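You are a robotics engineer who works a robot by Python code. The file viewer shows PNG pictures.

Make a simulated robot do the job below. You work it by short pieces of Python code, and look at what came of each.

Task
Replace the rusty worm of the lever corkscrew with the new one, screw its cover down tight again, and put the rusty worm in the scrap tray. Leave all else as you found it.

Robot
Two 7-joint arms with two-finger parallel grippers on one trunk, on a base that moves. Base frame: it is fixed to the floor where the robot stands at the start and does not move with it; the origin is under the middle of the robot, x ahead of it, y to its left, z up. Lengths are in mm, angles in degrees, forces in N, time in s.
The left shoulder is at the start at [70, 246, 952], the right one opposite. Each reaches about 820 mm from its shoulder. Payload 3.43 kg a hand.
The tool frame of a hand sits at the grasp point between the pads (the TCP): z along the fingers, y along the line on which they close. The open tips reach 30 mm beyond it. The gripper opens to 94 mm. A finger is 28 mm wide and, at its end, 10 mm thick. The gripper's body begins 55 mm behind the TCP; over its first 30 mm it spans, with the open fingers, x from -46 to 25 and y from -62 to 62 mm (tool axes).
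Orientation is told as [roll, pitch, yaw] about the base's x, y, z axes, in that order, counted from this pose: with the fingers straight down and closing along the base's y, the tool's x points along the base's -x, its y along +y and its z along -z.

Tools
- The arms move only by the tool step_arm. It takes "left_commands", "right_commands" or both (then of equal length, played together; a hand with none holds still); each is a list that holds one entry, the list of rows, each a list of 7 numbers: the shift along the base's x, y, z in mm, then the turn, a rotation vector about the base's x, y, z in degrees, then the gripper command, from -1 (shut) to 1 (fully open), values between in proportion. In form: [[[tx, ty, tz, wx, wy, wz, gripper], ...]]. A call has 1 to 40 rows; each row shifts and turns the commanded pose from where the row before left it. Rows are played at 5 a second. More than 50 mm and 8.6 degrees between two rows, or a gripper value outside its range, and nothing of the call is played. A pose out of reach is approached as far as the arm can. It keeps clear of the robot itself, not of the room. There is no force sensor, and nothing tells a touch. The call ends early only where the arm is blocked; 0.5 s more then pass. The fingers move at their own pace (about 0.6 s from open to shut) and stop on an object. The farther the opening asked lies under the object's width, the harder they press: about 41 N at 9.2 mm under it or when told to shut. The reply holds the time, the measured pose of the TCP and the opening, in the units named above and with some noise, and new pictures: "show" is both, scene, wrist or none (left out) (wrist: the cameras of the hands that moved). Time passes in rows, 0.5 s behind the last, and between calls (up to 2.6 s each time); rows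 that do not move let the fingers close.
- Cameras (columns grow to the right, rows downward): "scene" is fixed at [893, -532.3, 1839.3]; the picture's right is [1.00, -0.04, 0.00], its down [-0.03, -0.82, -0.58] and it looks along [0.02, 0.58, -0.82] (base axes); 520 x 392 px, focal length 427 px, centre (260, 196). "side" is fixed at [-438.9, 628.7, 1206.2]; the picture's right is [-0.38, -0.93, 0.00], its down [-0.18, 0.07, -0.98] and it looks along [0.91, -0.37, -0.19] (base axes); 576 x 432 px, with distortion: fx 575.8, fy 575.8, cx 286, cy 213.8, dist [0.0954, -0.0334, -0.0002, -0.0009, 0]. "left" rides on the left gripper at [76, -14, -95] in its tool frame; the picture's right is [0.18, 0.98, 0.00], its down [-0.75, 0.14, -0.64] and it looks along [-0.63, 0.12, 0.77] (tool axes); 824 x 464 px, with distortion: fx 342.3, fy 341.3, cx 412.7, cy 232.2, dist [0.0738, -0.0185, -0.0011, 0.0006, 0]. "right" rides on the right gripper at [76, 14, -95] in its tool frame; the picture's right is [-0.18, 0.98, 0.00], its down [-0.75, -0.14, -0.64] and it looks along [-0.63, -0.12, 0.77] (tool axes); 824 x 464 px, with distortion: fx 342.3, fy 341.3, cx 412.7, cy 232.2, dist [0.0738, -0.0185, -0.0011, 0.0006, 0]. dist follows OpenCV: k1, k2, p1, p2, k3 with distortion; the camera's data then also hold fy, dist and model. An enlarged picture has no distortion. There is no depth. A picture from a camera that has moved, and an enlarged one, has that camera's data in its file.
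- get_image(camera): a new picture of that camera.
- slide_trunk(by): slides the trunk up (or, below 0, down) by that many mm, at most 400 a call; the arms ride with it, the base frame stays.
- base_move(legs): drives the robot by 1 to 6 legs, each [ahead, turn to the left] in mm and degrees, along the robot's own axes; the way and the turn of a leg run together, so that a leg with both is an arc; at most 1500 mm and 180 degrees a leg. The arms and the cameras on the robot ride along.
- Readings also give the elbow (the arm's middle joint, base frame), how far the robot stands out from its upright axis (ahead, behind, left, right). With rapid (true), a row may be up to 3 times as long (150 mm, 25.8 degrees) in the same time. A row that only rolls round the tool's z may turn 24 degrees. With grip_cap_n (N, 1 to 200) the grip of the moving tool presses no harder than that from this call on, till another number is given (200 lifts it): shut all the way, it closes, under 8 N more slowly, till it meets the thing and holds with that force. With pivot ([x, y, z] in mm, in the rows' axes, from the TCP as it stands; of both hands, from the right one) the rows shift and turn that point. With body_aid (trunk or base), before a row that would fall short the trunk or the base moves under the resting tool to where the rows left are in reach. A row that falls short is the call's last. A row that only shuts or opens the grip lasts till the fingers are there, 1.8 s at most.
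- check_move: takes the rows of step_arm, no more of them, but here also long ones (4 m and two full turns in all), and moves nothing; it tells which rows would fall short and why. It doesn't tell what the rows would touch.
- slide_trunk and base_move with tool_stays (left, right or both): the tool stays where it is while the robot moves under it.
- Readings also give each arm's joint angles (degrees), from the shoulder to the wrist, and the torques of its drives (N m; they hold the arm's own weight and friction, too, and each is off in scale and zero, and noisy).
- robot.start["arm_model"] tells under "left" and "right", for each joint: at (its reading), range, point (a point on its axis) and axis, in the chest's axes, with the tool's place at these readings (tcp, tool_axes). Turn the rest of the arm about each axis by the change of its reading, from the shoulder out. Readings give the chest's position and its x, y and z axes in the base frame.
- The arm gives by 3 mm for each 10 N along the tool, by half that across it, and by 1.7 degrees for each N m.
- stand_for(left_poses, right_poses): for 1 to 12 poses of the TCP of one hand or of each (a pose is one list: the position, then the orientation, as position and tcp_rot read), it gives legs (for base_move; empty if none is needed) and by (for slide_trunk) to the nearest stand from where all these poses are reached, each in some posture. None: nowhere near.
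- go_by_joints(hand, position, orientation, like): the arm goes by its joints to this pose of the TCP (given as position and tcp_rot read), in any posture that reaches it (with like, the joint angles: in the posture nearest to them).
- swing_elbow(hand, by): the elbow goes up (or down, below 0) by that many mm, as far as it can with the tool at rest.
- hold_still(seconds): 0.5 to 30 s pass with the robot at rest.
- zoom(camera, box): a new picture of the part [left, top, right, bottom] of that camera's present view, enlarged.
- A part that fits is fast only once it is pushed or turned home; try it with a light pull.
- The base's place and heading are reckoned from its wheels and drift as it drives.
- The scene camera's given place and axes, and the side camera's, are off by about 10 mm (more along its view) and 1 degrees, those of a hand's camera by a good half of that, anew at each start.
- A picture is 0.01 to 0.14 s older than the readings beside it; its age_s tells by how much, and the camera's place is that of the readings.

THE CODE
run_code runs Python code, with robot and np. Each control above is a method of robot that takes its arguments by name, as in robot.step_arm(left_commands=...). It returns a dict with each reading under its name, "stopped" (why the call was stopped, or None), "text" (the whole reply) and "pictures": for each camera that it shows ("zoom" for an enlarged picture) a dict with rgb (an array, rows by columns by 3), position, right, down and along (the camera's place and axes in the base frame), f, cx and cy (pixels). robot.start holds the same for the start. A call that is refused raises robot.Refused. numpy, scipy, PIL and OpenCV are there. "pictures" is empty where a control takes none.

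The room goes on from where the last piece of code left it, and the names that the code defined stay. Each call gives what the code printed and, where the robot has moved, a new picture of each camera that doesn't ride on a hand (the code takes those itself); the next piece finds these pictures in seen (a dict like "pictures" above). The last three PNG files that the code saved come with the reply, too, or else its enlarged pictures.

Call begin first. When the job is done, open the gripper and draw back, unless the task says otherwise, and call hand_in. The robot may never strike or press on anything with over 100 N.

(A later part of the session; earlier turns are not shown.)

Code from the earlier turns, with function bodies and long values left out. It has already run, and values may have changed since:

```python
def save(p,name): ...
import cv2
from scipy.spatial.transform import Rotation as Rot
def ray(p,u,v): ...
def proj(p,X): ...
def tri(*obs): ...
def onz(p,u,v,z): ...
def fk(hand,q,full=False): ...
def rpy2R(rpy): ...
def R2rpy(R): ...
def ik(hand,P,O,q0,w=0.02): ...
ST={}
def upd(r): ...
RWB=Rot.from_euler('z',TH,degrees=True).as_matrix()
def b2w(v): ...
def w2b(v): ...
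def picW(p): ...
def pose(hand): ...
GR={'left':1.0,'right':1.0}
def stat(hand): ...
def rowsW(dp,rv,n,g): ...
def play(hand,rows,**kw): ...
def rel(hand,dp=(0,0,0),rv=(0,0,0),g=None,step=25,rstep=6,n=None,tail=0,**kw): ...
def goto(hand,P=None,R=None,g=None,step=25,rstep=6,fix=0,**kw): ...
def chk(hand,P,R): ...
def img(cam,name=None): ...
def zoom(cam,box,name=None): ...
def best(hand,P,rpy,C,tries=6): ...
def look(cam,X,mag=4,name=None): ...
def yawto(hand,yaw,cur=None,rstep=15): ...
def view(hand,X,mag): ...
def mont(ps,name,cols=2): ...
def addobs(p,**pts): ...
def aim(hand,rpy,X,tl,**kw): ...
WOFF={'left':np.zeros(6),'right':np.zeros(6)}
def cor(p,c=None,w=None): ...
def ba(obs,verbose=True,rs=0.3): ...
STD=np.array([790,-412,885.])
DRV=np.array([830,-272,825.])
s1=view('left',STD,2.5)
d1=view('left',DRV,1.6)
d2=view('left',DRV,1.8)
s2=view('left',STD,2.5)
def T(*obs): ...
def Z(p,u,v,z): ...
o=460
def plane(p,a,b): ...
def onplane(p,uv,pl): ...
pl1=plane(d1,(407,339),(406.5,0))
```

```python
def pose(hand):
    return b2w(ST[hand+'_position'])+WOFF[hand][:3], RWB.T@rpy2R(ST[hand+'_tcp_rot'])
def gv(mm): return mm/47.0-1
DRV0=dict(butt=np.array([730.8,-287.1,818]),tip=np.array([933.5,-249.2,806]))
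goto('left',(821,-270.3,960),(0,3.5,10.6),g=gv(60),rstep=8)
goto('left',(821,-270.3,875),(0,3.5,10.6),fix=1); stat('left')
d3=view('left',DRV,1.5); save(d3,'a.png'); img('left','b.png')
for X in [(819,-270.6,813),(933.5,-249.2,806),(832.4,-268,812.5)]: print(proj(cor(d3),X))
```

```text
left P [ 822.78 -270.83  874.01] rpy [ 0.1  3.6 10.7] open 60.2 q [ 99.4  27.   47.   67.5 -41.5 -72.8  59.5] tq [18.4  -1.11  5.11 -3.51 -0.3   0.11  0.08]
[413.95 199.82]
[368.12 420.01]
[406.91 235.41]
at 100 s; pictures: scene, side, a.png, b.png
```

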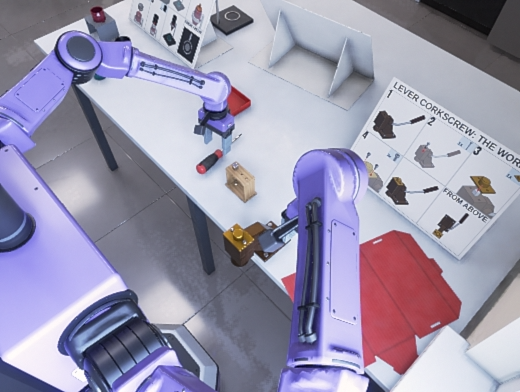

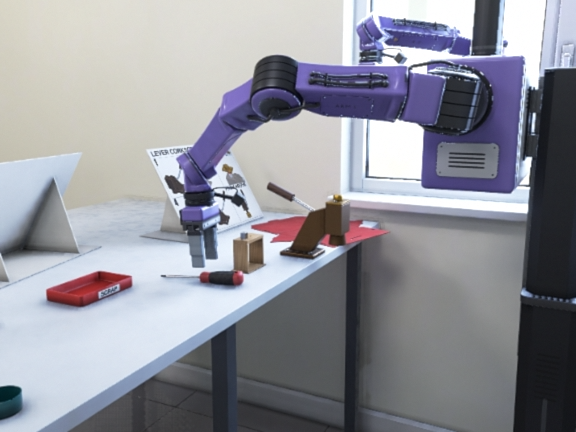

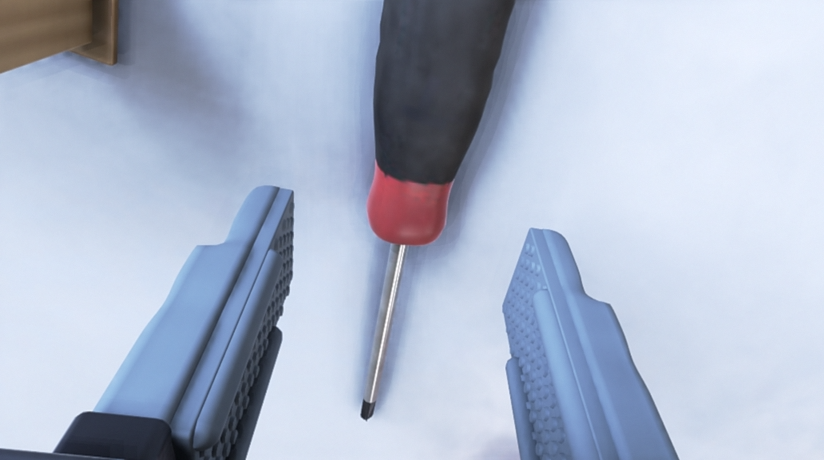

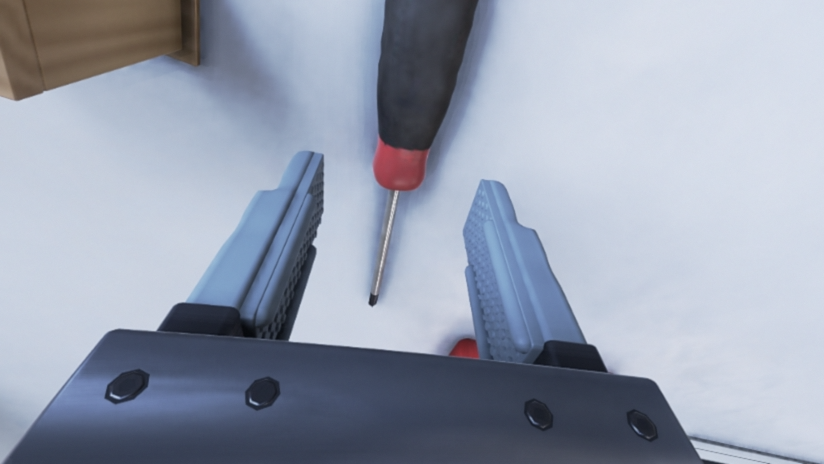

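```python
def pp(hand,tag=''):
    P,R=pose(hand); print(tag,P,R2rpy(R),ST[hand+'_opening'],round(ST['time_s'],1))
pp('left')
for i in range(2): upd(robot.hold_still(seconds=1)); pp('left','hold')
for i in range(2): rel('left'); pp('left','zero')
for i in range(6): rel('left',(-0.5,0,0)); pp('left','-0.5')
for i in range(6): rel('left',(0,0.5,0)); pp('left','y+0.5')
for i in range(4): rel('left',(0,-0.5,0)); pp('left','y-0.5')
upd(robot.hold_still(seconds=1)); pp('left','hold')
```

```text
[ 822.57 -270.92  873.91] [ 0.1  3.6 10.7] 60.2 99.7
hold [ 822.49 -270.86  874.01] [ 0.1  3.6 10.8] 60.2 100.7
hold [ 822.49 -270.86  874.01] [ 0.1  3.6 10.7] 60.2 101.7
zero [ 822.49 -270.86  874.01] [ 0.1  3.6 10.7] 60.2 101.9
zero [ 822.49 -270.86  874.01] [ 0.1  3.6 10.7] 60.2 102.2
-0.5 [ 821.39 -271.24  873.91] [ 0.1  3.6 10.7] 60.2 102.8
-0.5 [ 821.38 -271.1   873.91] [ 0.1  3.6 10.7] 60.2 103.1
-0.5 [ 819.99 -270.58  874.31] [ 0.1  3.6 10.8] 60.2 103.7
-0.5 [ 819.91 -270.51  874.31] [ 0.1  3.6 10.8] 60.2 103.9
-0.5 [ 819.97 -270.44  874.31] [ 0.1  3.6 10.8] 60.2 104.2
-0.5 [ 817.77 -270.42  874.11] [ 0.1  3.6 10.8] 60.2 104.7
y+0.5 [ 817.77 -270.42  874.11] [ 0.1  3.6 10.8] 60.2 104.9
y+0.5 [ 818.48 -269.57  873.71] [ 0.1  3.6 10.7] 60.2 105.4
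y+0.5 [ 818.54 -269.5   873.71] [ 0.1  3.6 10.7] 60.2 105.6
y+0.5 [ 818.54 -269.5   873.71] [ 0.1  3.6 10.8] 60.2 105.9
y+0.5 [ 818.05 -268.69  874.11] [ 0.1  3.6 10.7] 60.2 106.5
y+0.5 [ 818.11 -268.61  874.01] [ 0.1  3.6 10.7] 60.2 106.7
y-0.5 [ 818.05 -268.69  874.01] [ 0.1  3.6 10.8] 60.2 107.0
y-0.5 [ 818.05 -268.69  874.01] [ 0.1  3.6 10.7] 60.2 107.3
y-0.5 [ 818.94 -269.18  875.31] [ 0.1  3.6 10.8] 60.2 107.8
y-0.5 [ 818.95 -269.32  875.41] [ 0.1  3.6 10.8] 60.2 108.0
hold [ 818.95 -269.32  875.41] [ 0.1  3.6 10.8] 60.2 109.0
at 109 s; pictures: scene, side
```

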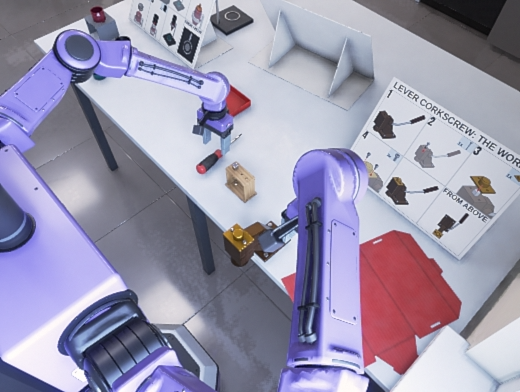

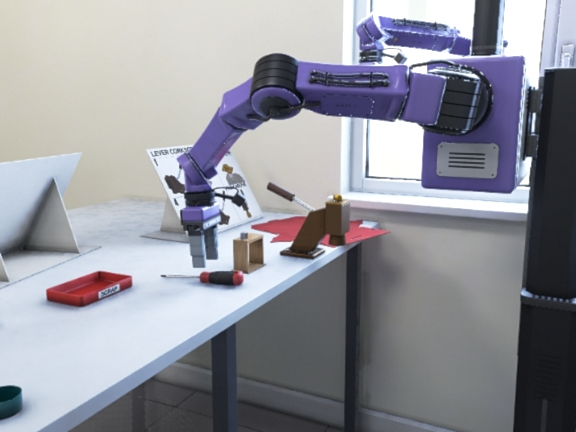

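```python
def track(z0,z1,uv,w=40,s=40):
    a=cv2.cvtColor(z0['rgb'],cv2.COLOR_RGB2GRAY).astype(np.float32);b=cv2.cvtColor(z1['rgb'],cv2.COLOR_RGB2GRAY).astype(np.float32)
    u,v=map(int,uv); tp=a[v-w:v+w+1,u-w:u+w+1]
    m=cv2.matchTemplate(b,tp,cv2.TM_CCOEFF_NORMED); _,mx,_,(x,y)=cv2.minMaxLoc(m)
    dx=(m[y,x-1]-m[y,x+1])/2/(m[y,x-1]-2*m[y,x]+m[y,x+1]); dy=(m[y-1,x]-m[y+1,x])/2/(m[y-1,x]-2*m[y,x]+m[y+1,x])
    return np.array([x+w+dx,y+w+dy]),mx
box=[310,130,510,243]
def zz():
    z=zoom('left',box); z['cam']='left'; return z
z0=zz(); uv0=proj(cor(z0),(832,-268,816)).astype(int); X0=Z(z0,*uv0,816)
cmd=np.zeros(3);P00=pose('left')[0]
for d in [(2,0,0),(-2,0,0),(2,0,0),(-2,0,0),(0,2,0),(0,-2,0),(0,2,0),(0,-2,0),(0,0,2),(0,0,-2)]:
    rel('left',d,tail=2); cmd+=d; z=zz(); uv,mx=track(z0,z,uv0,60)
    print(cmd,'read',pose('left')[0]-P00,R2rpy(pose('left')[1]),'img err',Z(z,*uv,816)-X0,round(mx,2))
```

```text
[2. 0. 0.] read [ 1.52 -0.36 -0.4 ] [ 0.1  3.6 10.7] img err [-1.3   1.31  0.  ] 1.0
[0. 0. 0.] read [ 0.09  0.58 -1.2 ] [ 0.1  3.6 10.8] img err [-1.04  1.92  0.  ] 1.0
[2. 0. 0.] read [ 2.08  0.61 -0.9 ] [ 0.1  3.6 10.7] img err [0.45 0.65 0.  ] 0.99
[0. 0. 0.] read [-0.49 -0.89 -0.6 ] [ 0.1  3.6 10.8] img err [-0.55  1.4   0.  ] 0.99
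[0. 2. 0.] read [-1.36  0.09 -0.9 ] [ 0.1  3.6 10.8] img err [-0.94  0.81  0.  ] 0.99
[0. 0. 0.] read [-0.54  0.45 -1.8 ] [ 0.1  3.6 10.8] img err [-0.4  -1.32  0.  ] 1.0
[0. 2. 0.] read [-0.12  2.19 -0.9 ] [ 0.1  3.6 10.8] img err [-0.26  1.21  0.  ] 1.0
[0. 0. 0.] read [ 0.64  0.77 -1.8 ] [ 0.1  3.6 10.7] img err [-0.52  0.57  0.  ] 1.0
[0. 0. 2.] read [1.53 0.42 0.2 ] [ 0.1  3.6 10.7] img err [0.78 1.04 0.  ] 0.99
[0. 0. 0.] read [-0.26 -1.09  0.  ] [ 0.1  3.6 10.8] img err [-0.92  1.16  0.  ] 1.0
at 116 s; pictures: scene, side, 185_zoom.png, 187_zoom.png, 189_zoom.png
```

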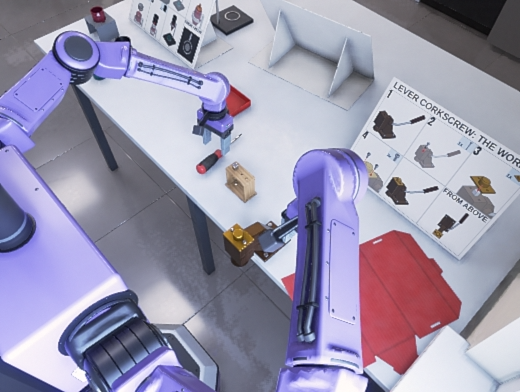

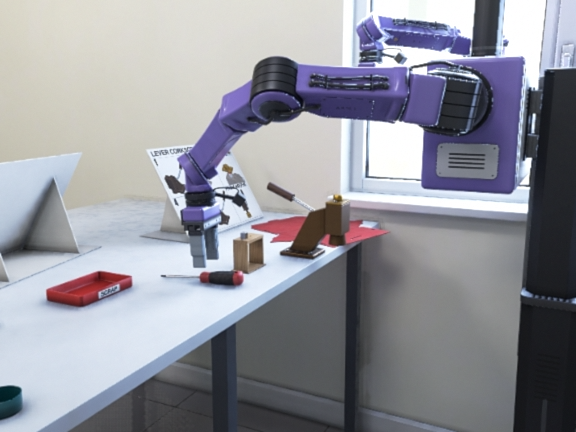

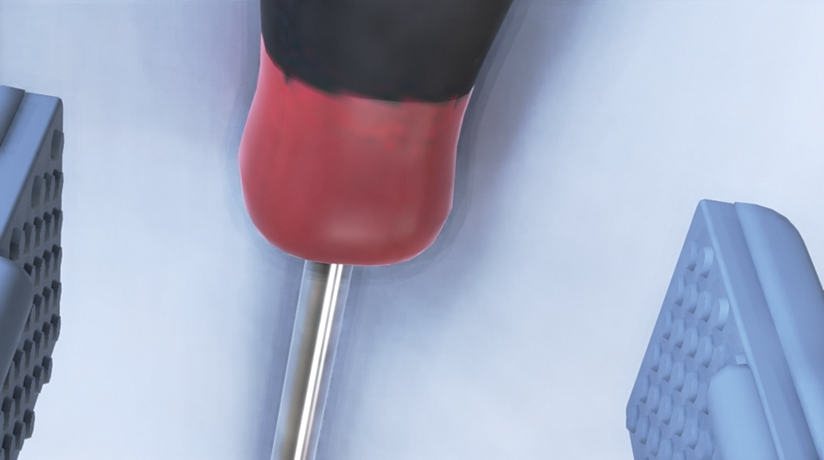

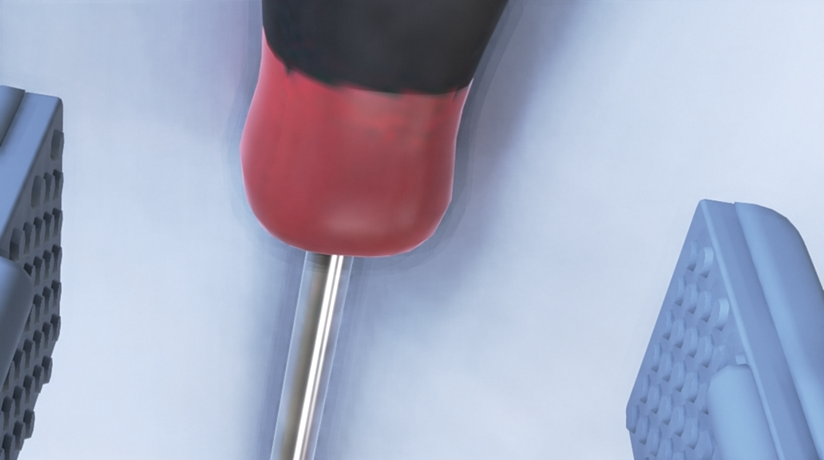

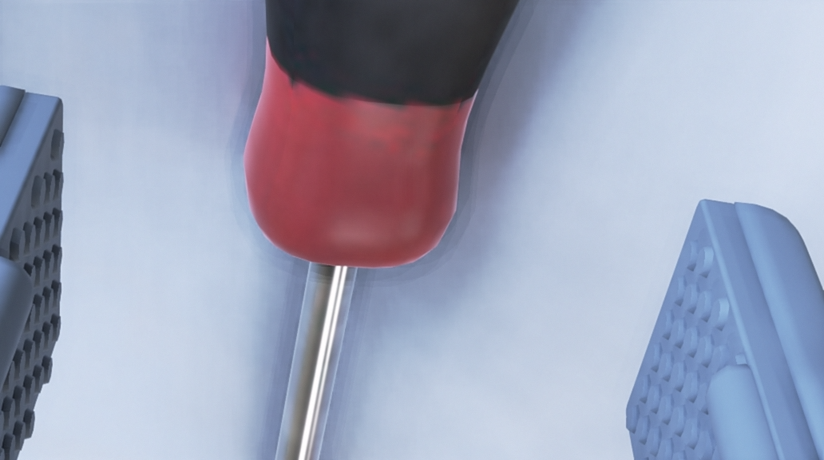

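```python
z0=zz(); uv0=proj(cor(z0),(832,-268,816)).astype(int); X0=Z(z0,*uv0,816)
cmd=np.zeros(3);P00=pose('left')[0]
def row(tag):
    z=zz(); uv,mx=track(z0,z,uv0,60)
    print(tag,cmd,'read',pose('left')[0]-P00,'cam',z['position']-z0['position'],'true',(X0-Z(z0,*uv,816))[:2],'camrot',np.degrees(np.cross(z0['along'],z['along'])))
for d in [(2,0,0),(-2,0,0),(2,0,0),(-2,0,0),(0,2,0),(0,-2,0),(0,2,0),(0,-2,0),(.5,0,0),(.5,0,0),(.5,0,0),(.5,0,0),(0,.5,0),(0,.5,0),(0,.5,0),(0,.5,0),(-2,-2,0)]:
    rel('left',d,tail=2); cmd+=d; row('m')
upd(robot.hold_still(seconds=1)); row('h')
img('left','a.png');
```

```text
m [2. 0. 0.] read [ 1.46  1.12 -1.5 ] cam [ 2.95  0.4  -0.2 ] true [1.94 0.58] camrot [ 0.03 -0.04  0.01]
m [0. 0. 0.] read [ 0.76  1.06 -0.9 ] cam [ 1.5  0.7 -0.4] true [0.35 0.4 ] camrot [-0.03 -0.13 -0.05]
m [2. 0. 0.] read [ 1.78 -0.06 -1.5 ] cam [ 2.87  0.46 -0.7 ] true [1.61 0.29] camrot [-0.02 -0.04 -0.03]
m [0. 0. 0.] read [-0.25  1.26 -0.7 ] cam [-0.36  0.82 -1.9 ] true [-0.28  0.97] camrot [-0.1   0.03 -0.06]
m [0. 2. 0.] read [-0.14  3.25 -1.9 ] cam [0.02 1.42 0.  ] true [-0.28  2.35] camrot [-0.01 -0.03 -0.02]
m [0. 0. 0.] read [ 0.76  1.84 -0.5 ] cam [0.84 1.   0.6 ] true [0.39 0.95] camrot [ 0.02 -0.04 -0.  ]
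m [0. 2. 0.] read [-0.03  2.77 -0.2 ] cam [0.84 1.78 0.6 ] true [0.14 2.44] camrot [-0.02 -0.11 -0.04]
m [0. 0. 0.] read [ 0.02  1.42 -0.8 ] cam [ 0.79 -0.14 -0.6 ] true [-0.07  0.61] camrot [ 0.03 -0.12 -0.02]
m [0.5 0.  0. ] read [-0.06  1.49 -0.8 ] cam [ 0.72 -0.08 -0.6 ] true [-0.02  0.69] camrot [ 0.02 -0.12 -0.02]
m [1. 0. 0.] read [ 1.53  0.42 -1.  ] cam [ 0.67  0.48 -1.3 ] true [1.31 0.64] camrot [-0.05 -0.03 -0.04]
m [1.5 0.  0. ] read [ 1.59  0.49 -0.8 ] cam [ 0.67  0.48 -1.2 ] true [1.4  0.72] camrot [-0.04 -0.06 -0.05]
m [2. 0. 0.] read [ 2.19 -0.66 -2.1 ] cam [ 3.51  0.45 -1.1 ] true [ 2.18 -0.02] camrot [-0.05 -0.05 -0.05]
m [2.  0.5 0. ] read [-0.15  0.91 -0.8 ] cam [ 2.03  1.17 -1.1 ] true [1.52 0.56] camrot [-0.02 -0.02 -0.02]
m [2. 1. 0.] read [ 1.44  2.18 -2.  ] cam [ 0.83  2.7  -1.3 ] true [1.46 1.98] camrot [-0.05 -0.01 -0.04]
m [2.  1.5 0. ] read [ 1.52  2.12 -1.9 ] cam [ 0.83  2.7  -1.3 ] true [1.53 1.9 ] camrot [-0.05 -0.01 -0.04]
m [2. 2. 0.] read [ 1.45  2.04 -1.9 ] cam [ 0.76  2.62 -1.3 ] true [1.47 1.86] camrot [-0.06 -0.02 -0.04]
m [0. 0. 0.] read [0.91 0.15 0.3 ] cam [1.77 1.65 0.5 ] true [0.86 0.53] camrot [ 0.02 -0.12 -0.02]
h [0. 0. 0.] read [0.83 0.21 0.1 ] cam [1.7  1.71 0.4 ] true [0.68 0.49] camrot [ 0.01 -0.09 -0.02]
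at 129 s; pictures: scene, side, a.png
```

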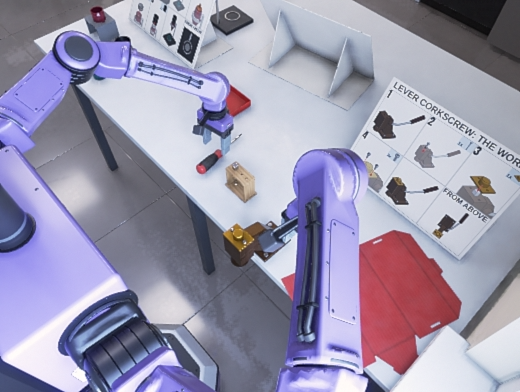

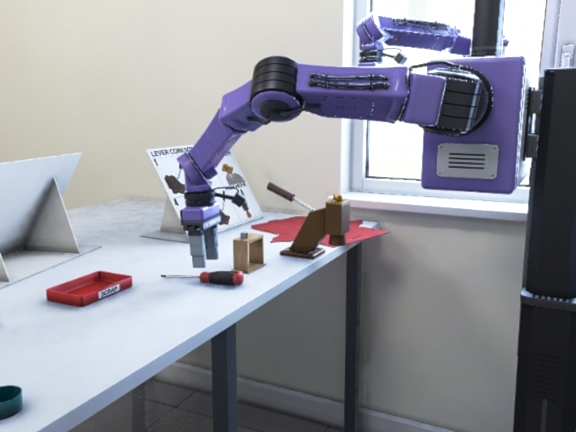

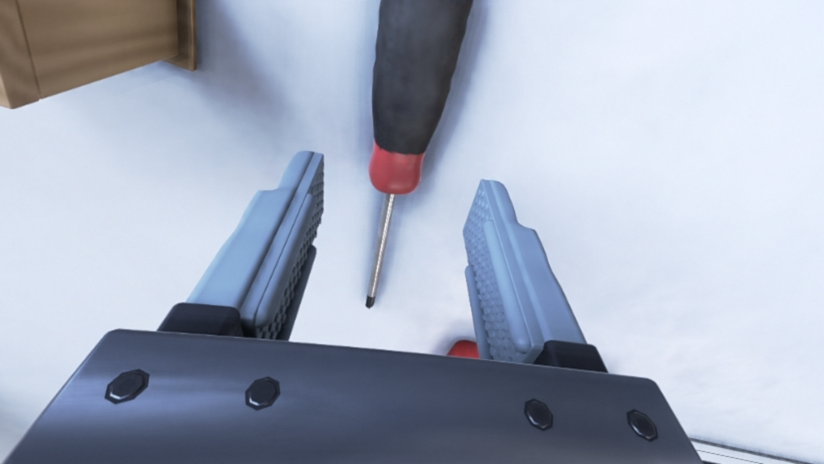

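```python
CMD={'left':[P00+np.array([-0.05,0.78,-1.1]),pose('left')[1]],'right':list(pose('right'))}
RES={'left':[],'right':[]}
def rel(hand,dp=(0,0,0),rv=(0,0,0),g=None,step=25,rstep=6,n=None,tail=1,piv=None,**kw):
    if g is not None: GR[hand]=g
    dp=np.array(dp,float);rv=np.array(rv,float)
    if n is None: n=max(1,int(np.ceil(max(np.linalg.norm(dp)/step,np.linalg.norm(rv)/rstep))))
    P,R=CMD[hand]; rows=[]
    pv=np.zeros(3) if piv is None else np.array(piv,float)   # pivot: world offset from TCP
    prev=P.copy()
    for i in range(1,n+1):
        Ri=Rot.from_rotvec(rv*i/n,degrees=True).as_matrix()
        Pi=P+pv+dp*i/n-Ri@pv
        rows.append(list(map(float,np.r_[w2b(Pi-prev),w2b(rv)/n,GR[hand]]))); prev=Pi
    r=play(hand,rows+[[0,0,0,0,0,0,GR[hand]]]*tail,**kw)
    CMD[hand]=[prev,Ri@R]
    if r.get('stopped'):
        CMD[hand]=list(pose(hand)); RES[hand]=[]; raise RuntimeError('stopped: '+str(r['stopped']))
    e=err(hand)
    if not RES[hand] or np.linalg.norm(e[:3]-RES[hand][-1][:3])>0.3: RES[hand].append(e)
    return r
def err(hand):
    P,R=pose(hand); return np.r_[P-CMD[hand][0],Rot.from_matrix(R@CMD[hand][1].T).as_rotvec(degrees=True)]
def bias(hand,n=10,apply=False):
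    a=np.array(RES[hand][-n:]); b=a.mean(0); print(hand,'bias',b,'sd',a.std(0),len(a))
    if apply:
        CMD[hand]=[CMD[hand][0]+b[:3],Rot.from_rotvec(b[3:],degrees=True).as_matrix()@CMD[hand][1]]; RES[hand]=[e-b for e in RES[hand]]
def goto(hand,P=None,R=None,g=None,step=25,rstep=6,**kw):
    P0,R0=CMD[hand]
    if P is None: P=P0
    if R is None: R=R0
    R=np.array(R,float)
    if R.shape==(3,): R=rpy2R(R)
    return rel(hand,np.array(P,float)-P0,Rot.from_matrix(R@R0.T).as_rotvec(degrees=True),g,step,rstep,**kw)
def pp(hand,tag=''):
    P,R=CMD[hand]; print(tag,hand,'cmd',P,R2rpy(R),'err',err(hand),'open',ST[hand+'_opening'],'tq',np.array(ST[hand+'_joint torques']))
def grip(hand,g,**kw):
    GR[hand]=g; r=play(hand,[[0,0,0,0,0,0,g]]*3,**kw); return r
goto('left',(820.2,-270.4,850),(0,3.5,10.6),step=10); pp('left')
goto('left',(820.2,-270.4,833.5),step=5); pp('left')
img('left','a.png'); zoom('side',[160,235,260,310],'b.png');
```

```text
left cmd [ 820.2 -270.4  850. ] [ 0.   3.5 10.6] err [-0.11  0.26  0.01 -0.18 -0.14  0.21] open 60.2 tq [18.43 -0.43  4.42 -3.13 -0.36  0.19  0.1 ]
 left cmd [ 820.2 -270.4  833.5] [ 0.   3.5 10.6] err [-0.37 -0.05 -0.09 -0.28 -0.15  0.12] open 60.2 tq [18.65  0.64  5.12 -2.15 -0.41  0.11  0.06]
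at 132 s; pictures: scene, side, a.png, b.png
```

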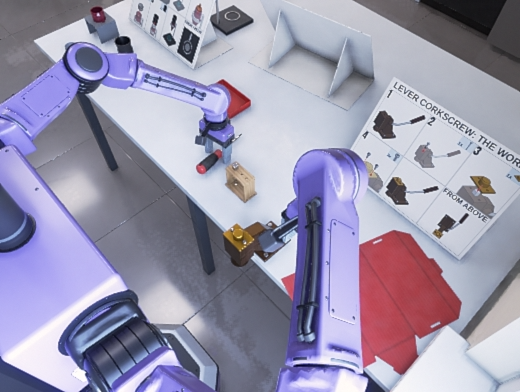

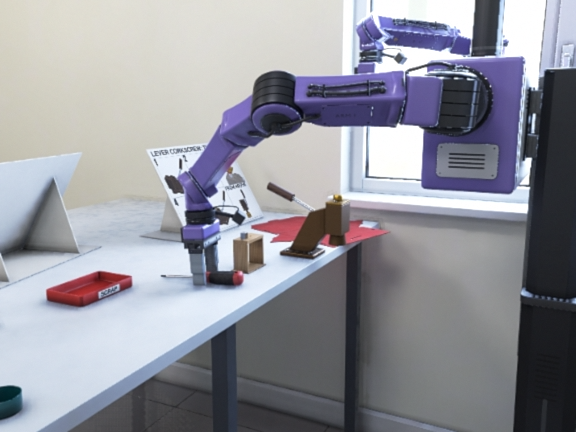

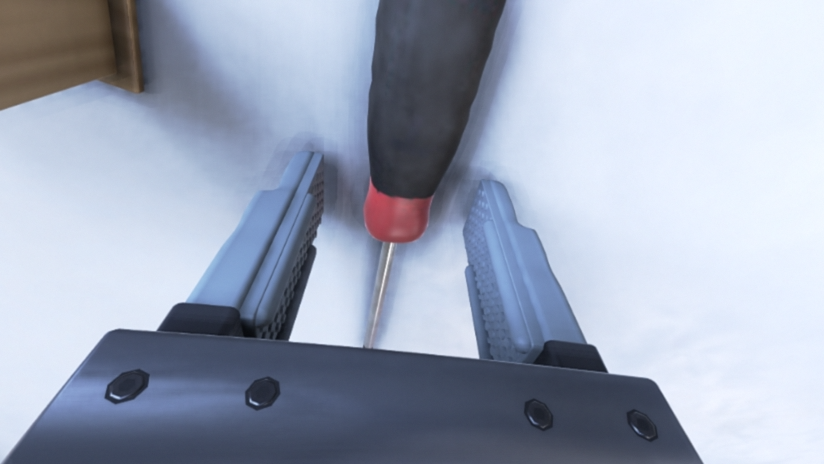

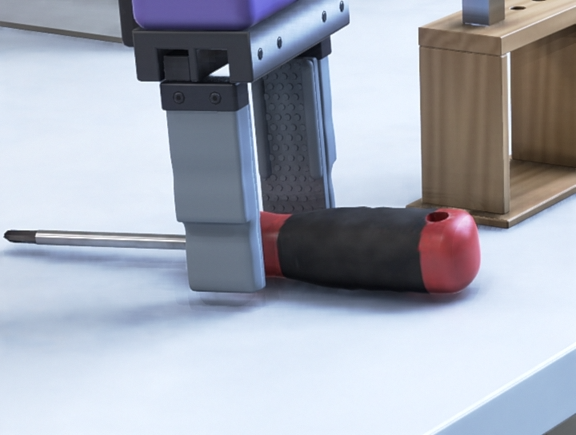

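```python
grip('left',gv(34)); grip('left',-1); pp('left')
PICK=[CMD['left'][0].copy(),CMD['left'][1].copy()]
a=zoom('side',[160,235,260,310])
rel('left',(0,0,40),step=10); pp('left')
b=zoom('side',[160,225,260,300]); mont([a,b],'b.png'); img('left','a.png');
```

```text
left cmd [ 820.2 -270.4  833.5] [ 0.   3.5 10.6] err [ 0.39  0.23  0.31 -0.28 -0.15  0.12] open 26.5 tq [18.96  0.    5.32 -3.23 -0.35  0.07  0.  ]
 left cmd [ 820.2 -270.4  873.5] [ 0.   3.5 10.6] err [ 0.34  0.01 -0.19 -0.28 -0.15  0.12] open 26.5 tq [18.69 -1.43  5.25 -3.01 -0.15 -0.03  0.  ]
at 135 s; pictures: scene, side, b.png, a.png
```

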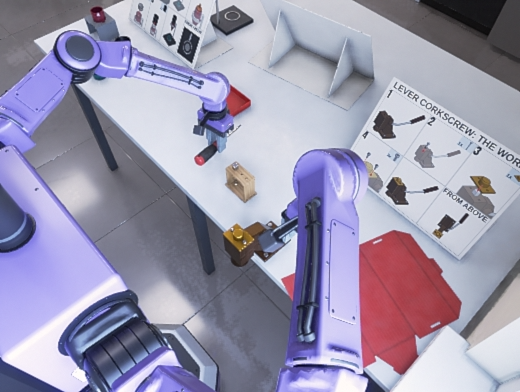

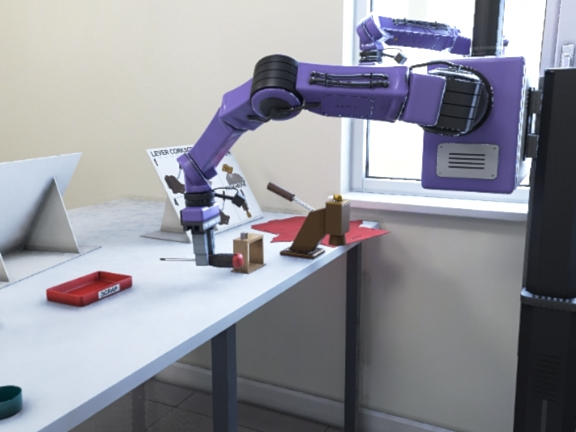

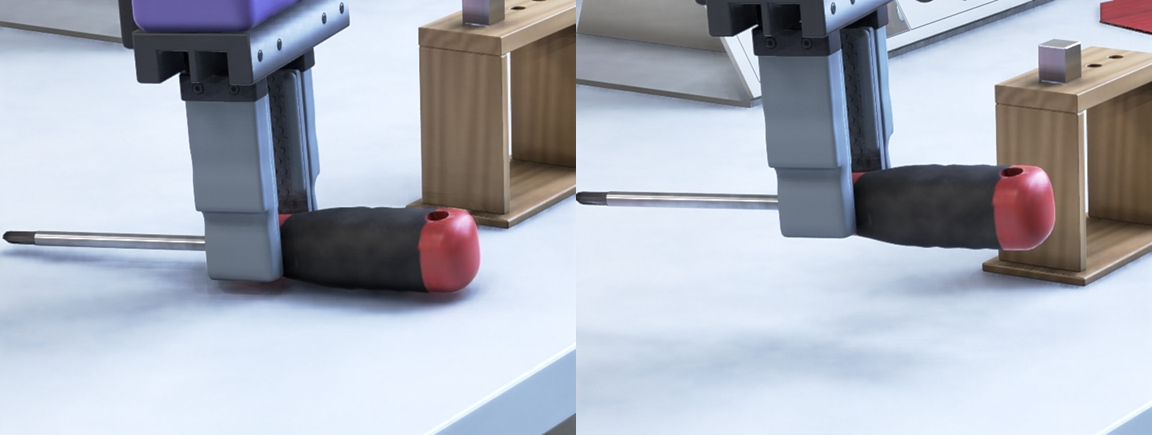

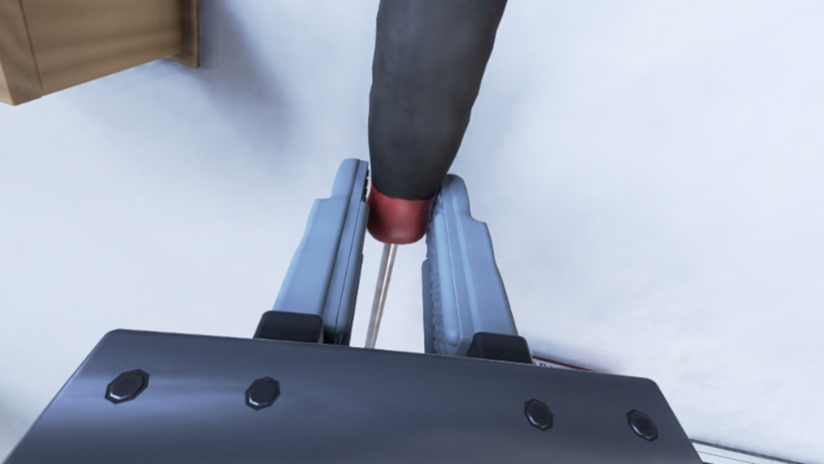

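```python
goto('left',(760,-300,1060)); pp('left')
chk('left',(660,-470,1060),(0,90,90))
goto('left',(660,-470,1060),(0,90,90),step=15,rstep=5); pp('left'); stat('left'); print(b2w(ST['left_elbow']))
bias('left')
chk('right',(660,-490,1220),(0,0,90))
img('right','a.png');
```

```text
left cmd [ 760. -300. 1060.] [ 0.   3.5 10.6] err [-0.98 -2.32 -0.89 -0.28 -0.15  0.12] open 0.0 tq [14.92 -2.48  6.31 -4.22 -0.27  0.03  0.03]
every row is in reach
code31:4: UserWarning: Gimbal lock detected. Setting third angle to zero since it is not possible to uniquely determine all angles.
  goto('left',(660,-470,1060),(0,90,90),step=15,rstep=5); pp('left'); stat('left'); print(b2w(ST['left_elbow']))
 left cmd [ 660. -470. 1060.] [-90.  90.   0.] err [-1.29 -0.09  0.01  0.28 -0.12  0.1 ] open 0.0 tq [12.17  0.45  7.99  1.83  0.17 -0.27 -0.01]
left P [ 658.71 -470.09 1060.01] rpy [-22.7  89.7  67.4] open 0.0 q [ 89.4  57.6  66.7 114.9  31.2 -42.5  63.8] tq [12.17  0.45  7.99  1.83  0.17 -0.27 -0.01]
[ 477.46  -27.29 1188.9 ]
left bias [-0.48 -0.44 -0.23 -0.15 -0.14  0.13] sd [0.59 0.95 0.34 0.21 0.02 0.04] 5
every row is in reach
at 142 s; pictures: scene, side, a.png
```

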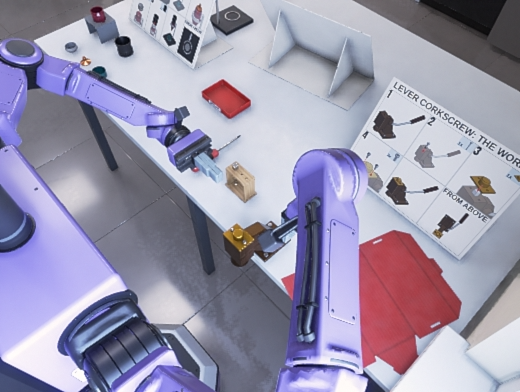

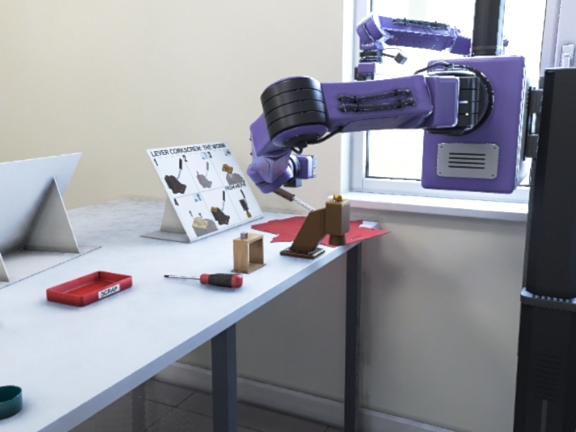

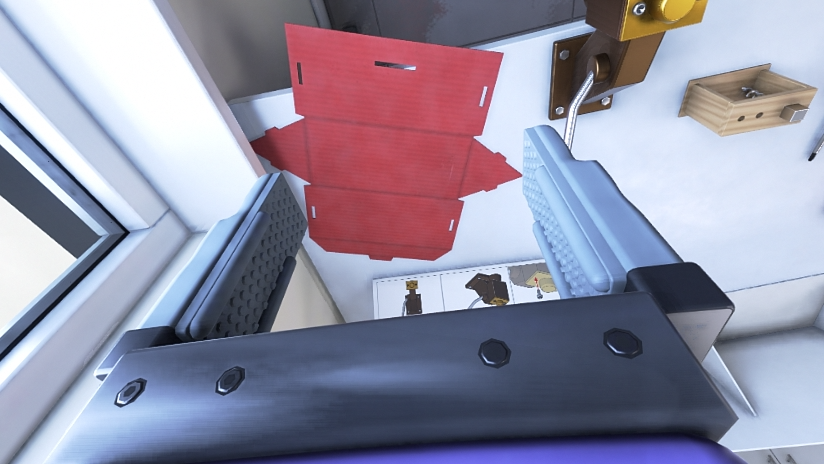

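```python
import warnings; warnings.filterwarnings('ignore')
goto('left',(780,-290,1000),(0,0,10),g=1,step=20,rstep=7); pp('left')
d1=view('left',(820,-275,815),1.5)
a=zoom('side',[155,235,255,310]); b=zoom('scene',[180,120,270,188])
save(d1,'a.png'); mont([a,b],'b.png')
goto('left',(825,-272,940),(0,0,-80),rstep=8); d2=view('left',(825,-272,815),1.5); save(d2,'c.png')
```

```text
left cmd [ 780. -290. 1000.] [ 0. -0. 10.] err [-2.1  -0.87  1.51  0.03 -0.2  -0.3 ] open 94.0 tq [16.24 -2.05  6.62 -3.3  -0.29  0.23  0.05]
at 150 s; pictures: scene, side, a.png, b.png, c.png
```

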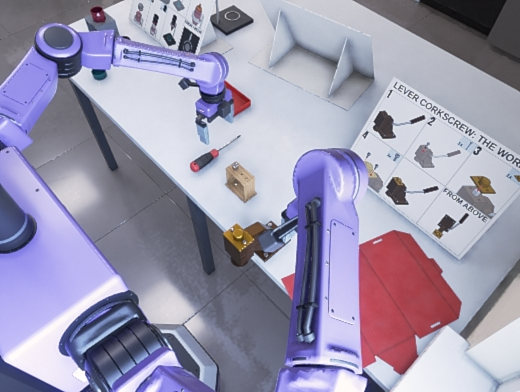

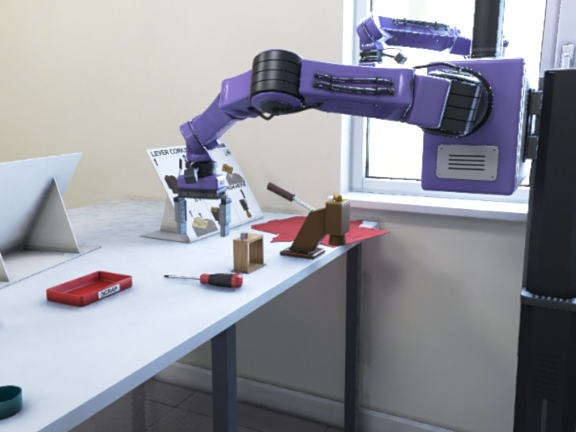

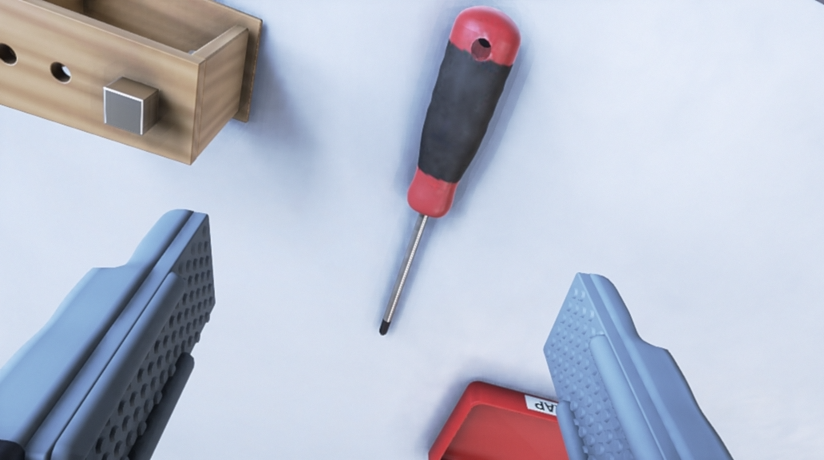

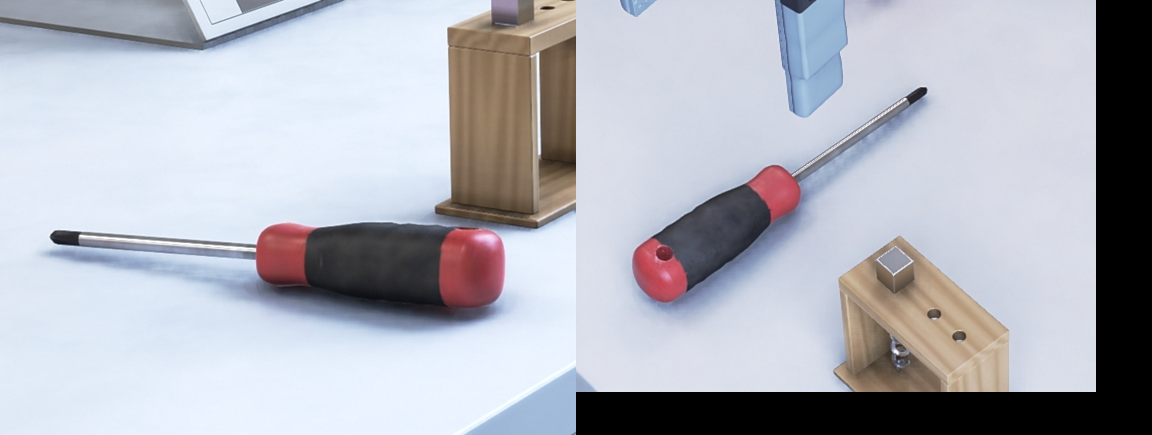

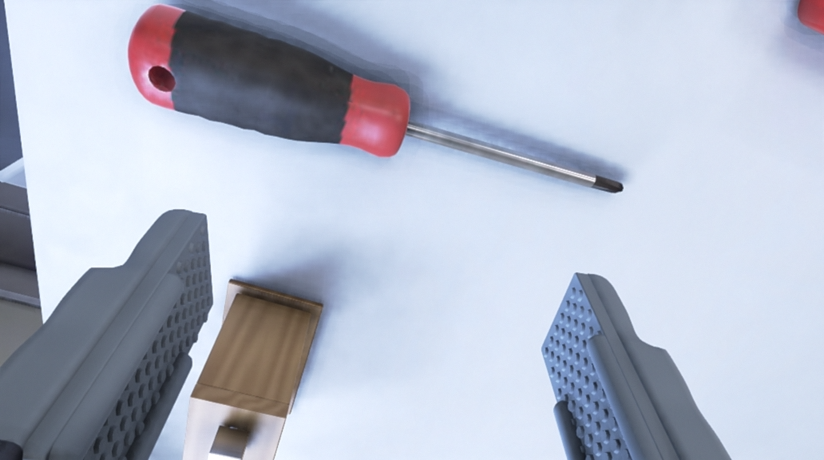

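```python
pl1=plane(d1,(383,335),(486,25))
for uv in [(623,188),(595,181),(408,130),(378,120),(346,109),(260,82),(178,60),(130,47)]: print(uv,onplane(d2,uv,pl1))
print(T((d1,383,335),(d2,623,188)), T((d1,482,49),(d2,161,78)))
for a,b in [((186,11),(173,109)),((260,36),(245,127)),((310,55),(295,140)),((353,75),(340,143)),((395,85),(380,156))]:
    A_,B_=Z(d2,*a,815),Z(d2,*b,815); print((A_+B_)/2,np.linalg.norm(A_-B_))
bias('left')
```

```text
(623, 188) [ 924.28 -250.67  808.56]
(595, 181) [ 909.89 -252.05  809.79]
(408, 130) [ 823.65 -259.78  813.7 ]
(378, 120) [ 810.98 -260.67  812.8 ]
(346, 109) [ 797.65 -261.56  811.59]
(260, 82) [ 763.36 -264.19  810.45]
(178, 60) [ 733.31 -266.96  812.29]
(130, 47) [ 716.61 -268.48  813.23]
(array([ 924.3 , -250.67,  807.39]), array([0.6, 0.6])) (array([ 734.51, -268.38,  832.95]), array([0.29, 0.29]))
[ 734.58 -266.84  815.  ] 35.794938108645546
[ 761.35 -264.5   815.  ] 34.22180405444887
[ 780.61 -263.26  815.  ] 32.649347133568185
[ 797.88 -260.99  815.  ] 26.52789698125312
[ 814.55 -259.43  815.  ] 28.262963373184224
left bias [-0.92 -0.38 -0.06 -0.1  -0.13 -0.02] sd [0.86 0.88 0.73 0.2  0.06 0.25] 7
at 150 s; pictures: none, as the robot has not moved
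```

```python
goto('left',(779,-263.2,900),(0,2.4,4.9),g=gv(60),rstep=8)
goto('left',(779,-263.2,845),step=12); goto('left',(779,-263.2,831),step=4); pp('left')
a=zoom('side',[170,240,266,312])
grip('left',gv(40)); grip('left',-1); pp('left')
z0=zoom('left',[280,100,540,330])
rel('left',(0,0,6),step=3); pp('left')
ims=[z0]
for i in range(3):
    upd(robot.hold_still(seconds=3)); pp('left'); ims.append(zoom('left',[280,100,540,330]))
mont(ims,'a.png'); b=zoom('side',[170,240,266,312]); mont([a,b],'b.png')
```

```text
left cmd [ 779.  -263.2  831. ] [0.  2.4 4.9] err [-0.7  -1.51  1.31 -0.07 -0.31 -0.2 ] open 60.1 tq [17.33 -0.68  5.2  -1.97 -0.35  0.2   0.01]
 left cmd [ 779.  -263.2  831. ] [0.  2.4 4.9] err [-0.72 -1.23 -0.19 -0.07 -0.31 -0.2 ] open 32.1 tq [17.41 -0.75  5.33 -2.46 -0.33  0.11  0.09]
 left cmd [ 779.  -263.2  837. ] [0.  2.4 4.9] err [-3.61 -0.63 -0.29 -0.08 -0.21 -0.2 ] open 32.1 tq [17.09 -1.32  5.5  -3.01 -0.32  0.07  0.01]
 left cmd [ 779.  -263.2  837. ] [0.  2.4 4.9] err [-3.39 -0.69 -0.19 -0.08 -0.21 -0.2 ] open 32.1 tq [17.67 -0.79  5.97 -2.46 -0.34  0.15  0.09]
 left cmd [ 779.  -263.2  837. ] [0.  2.4 4.9] err [-3.39 -0.69 -0.19 -0.08 -0.21 -0.2 ] open 32.1 tq [17.76 -0.8   5.51 -2.12 -0.32  0.14  0.11]
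 left cmd [ 779.  -263.2  837. ] [0.  2.4 4.9] err [-3.39 -0.69 -0.19 -0.08 -0.21 -0.2 ] open 32.1 tq [18.04 -0.81  5.34 -2.2  -0.29  0.14  0.02]
at 167 s; pictures: scene, side, a.png, b.png
```

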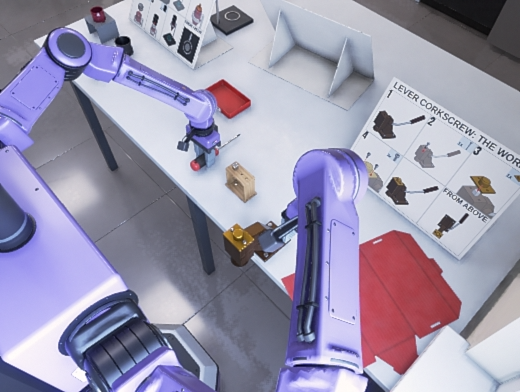

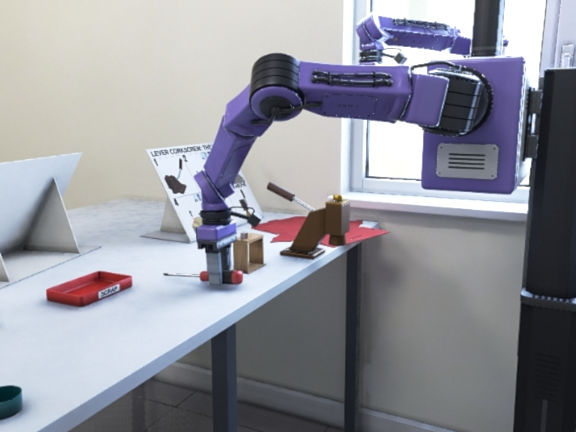

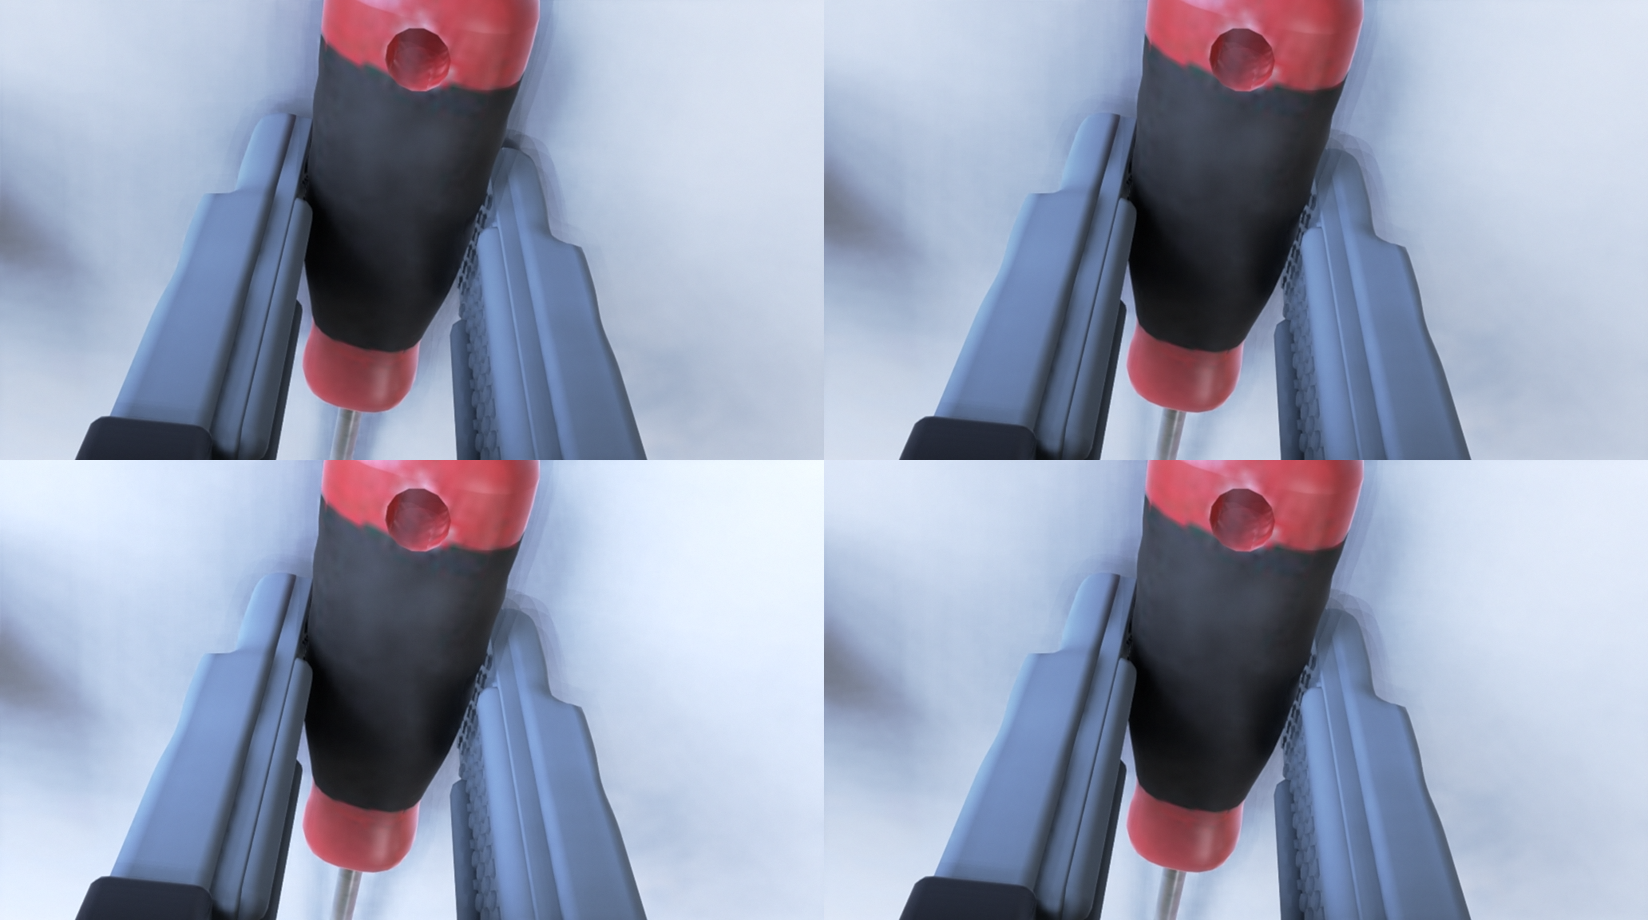

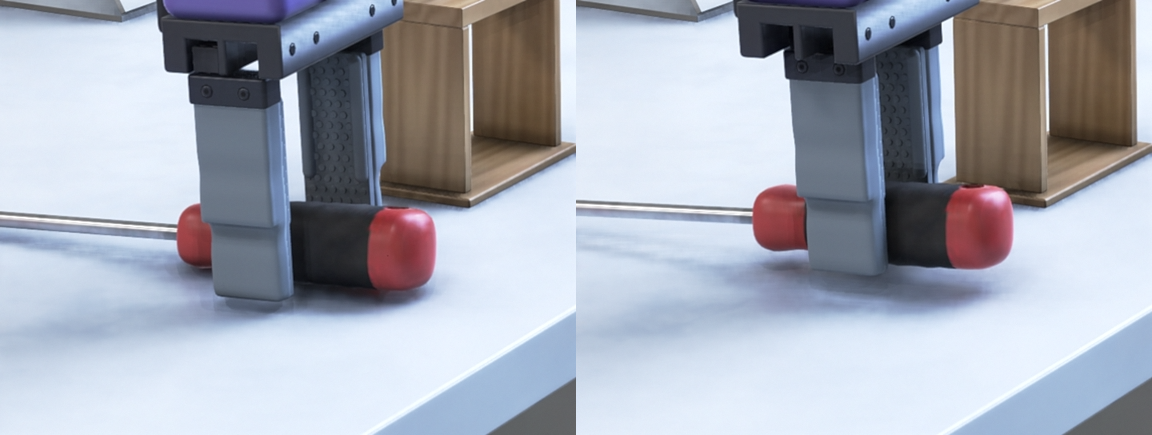

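```python
PICK=[CMD['left'][0]-[0,0,6],CMD['left'][1].copy()]
ims=[z0]
for d in [(0,0,15),(0,0,-15),(-15,0,15),(15,0,-15),(0,15,15),(0,-15,-15)]:
    rel('left',d,step=25); pp('left')
ims.append(zoom('left',[280,100,540,330]))
mont(ims,'a.png')
print(track(ims[0],ims[1],(417,62),40),track(ims[0],ims[1],(360,390),40))
```

```text
left cmd [ 779.  -263.2  852. ] [0.  2.4 4.9] err [-3.54 -0.7   1.41 -0.07 -0.31 -0.2 ] open 32.1 tq [18.55 -0.44  5.39 -2.35 -0.39  0.18  0.09]
 left cmd [ 779.  -263.2  837. ] [0.  2.4 4.9] err [-0.1  -1.89  1.31 -0.08 -0.21 -0.2 ] open 32.1 tq [17.16 -0.93  6.3  -2.87 -0.2   0.14 -0.03]
 left cmd [ 764.  -263.2  852. ] [0.  2.4 4.9] err [-1.95 -0.67 -0.69 -0.08 -0.21 -0.2 ] open 32.1 tq [16.89 -1.4   5.78 -2.31 -0.19  0.09  0.08]
 left cmd [ 779.  -263.2  837. ] [0.  2.4 4.9] err [-2.32 -1.59  1.41 -0.07 -0.31 -0.2 ] open 32.1 tq [18.41 -0.39  5.31 -2.24 -0.37  0.18  0.11]
 left cmd [ 779.  -248.2  852. ] [0.  2.4 4.9] err [-1.96 -1.22 -0.49 -0.08 -0.21 -0.2 ] open 32.1 tq [16.9  -1.67  6.09 -2.79 -0.36  0.02  0.16]
 left cmd [ 779.  -263.2  837. ] [0.  2.4 4.9] err [-2.41  0.18  1.31 -0.17 -0.32 -0.19] open 32.1 tq [18.07 -0.52  5.81 -2.53 -0.36  0.19  0.06]
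(array([417.12,  62.57], dtype=float32), 0.9625312089920044) (array([360.  , 389.66], dtype=float32), 0.9690027832984924)
at 172 s; pictures: scene, side, a.png
```

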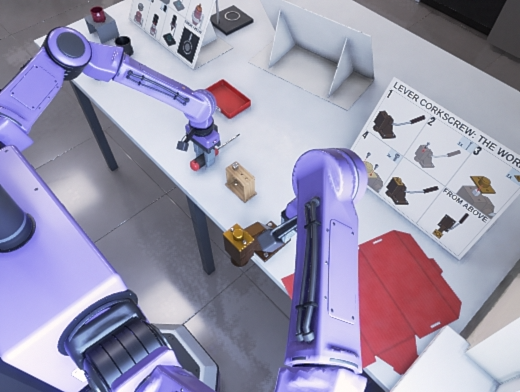

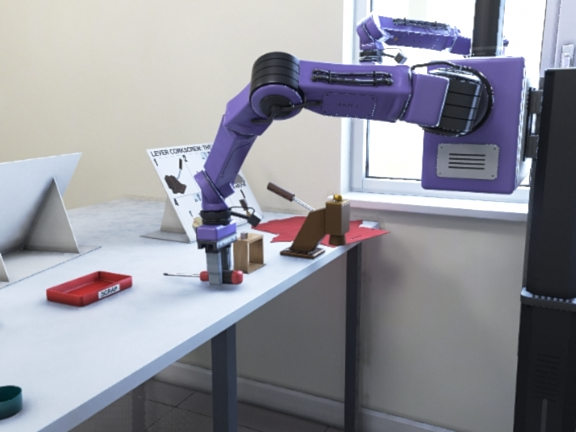

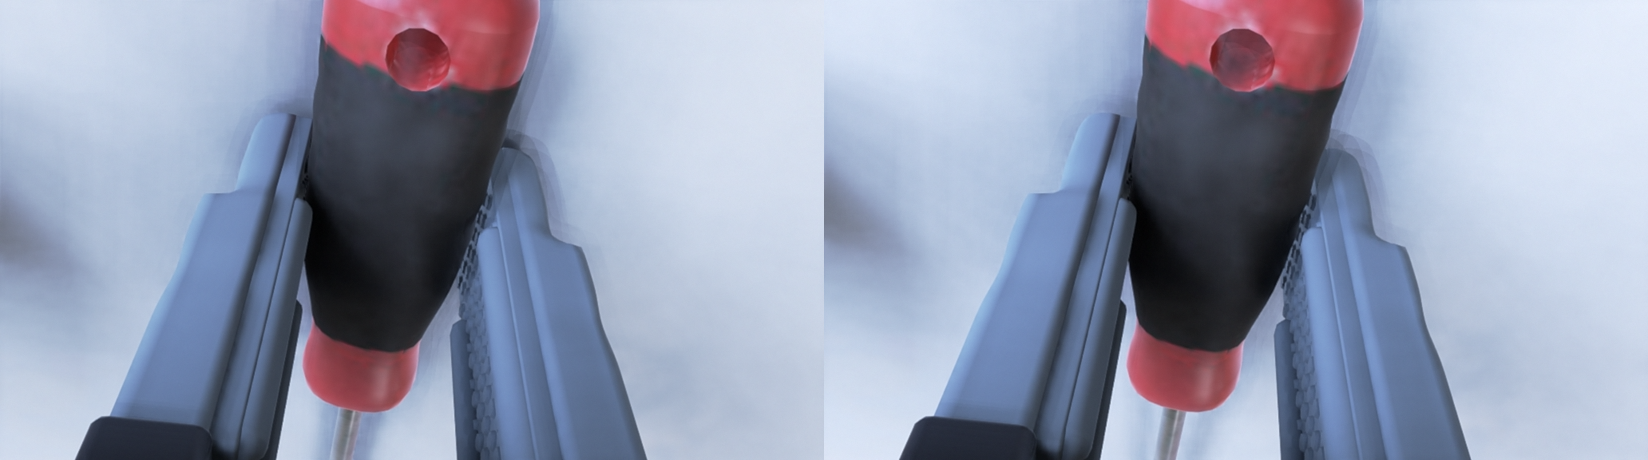

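```python
bias('left',6,True)
def hold_ok(hand,w,tol=1.5):
    if abs(ST[hand+'_opening']-w)>tol: raise RuntimeError('opening changed %s'%ST[hand+'_opening'])
rel('left',(0,0,60),step=10); hold_ok('left',32.1)
goto('left',(770,-275,1000),step=12); hold_ok('left',32.1)
goto('left',(750,-330,1070),(0,45,45),step=12,rstep=4); hold_ok('left',32.1)
goto('left',(690,-470,1070),(0,90,90),step=12,rstep=4); hold_ok('left',32.1); pp('left')
z=zoom('left',[280,100,540,330],'a.png'); print(track(z0,z,(417,62),40),track(z0,z,(360,390),40))
```

```text
left bias [-2.05 -0.98  0.71 -0.1  -0.26 -0.2 ] sd [1.02 0.68 0.92 0.04 0.05 0.  ] 6
 left cmd [ 690. -470. 1070.] [-90.  90.   0.] err [ 0.99  0.11 -0.19 -0.08  0.19  0.1 ] open 32.1 tq [14.06 -0.96  7.8   1.26  0.19 -0.2   0.11]
(array([102.88, 104.18], dtype=float32), 0.5690301656723022) (array([378.99, 330.48], dtype=float32), 0.804746687412262)
at 184 s; pictures: scene, side, a.png
```

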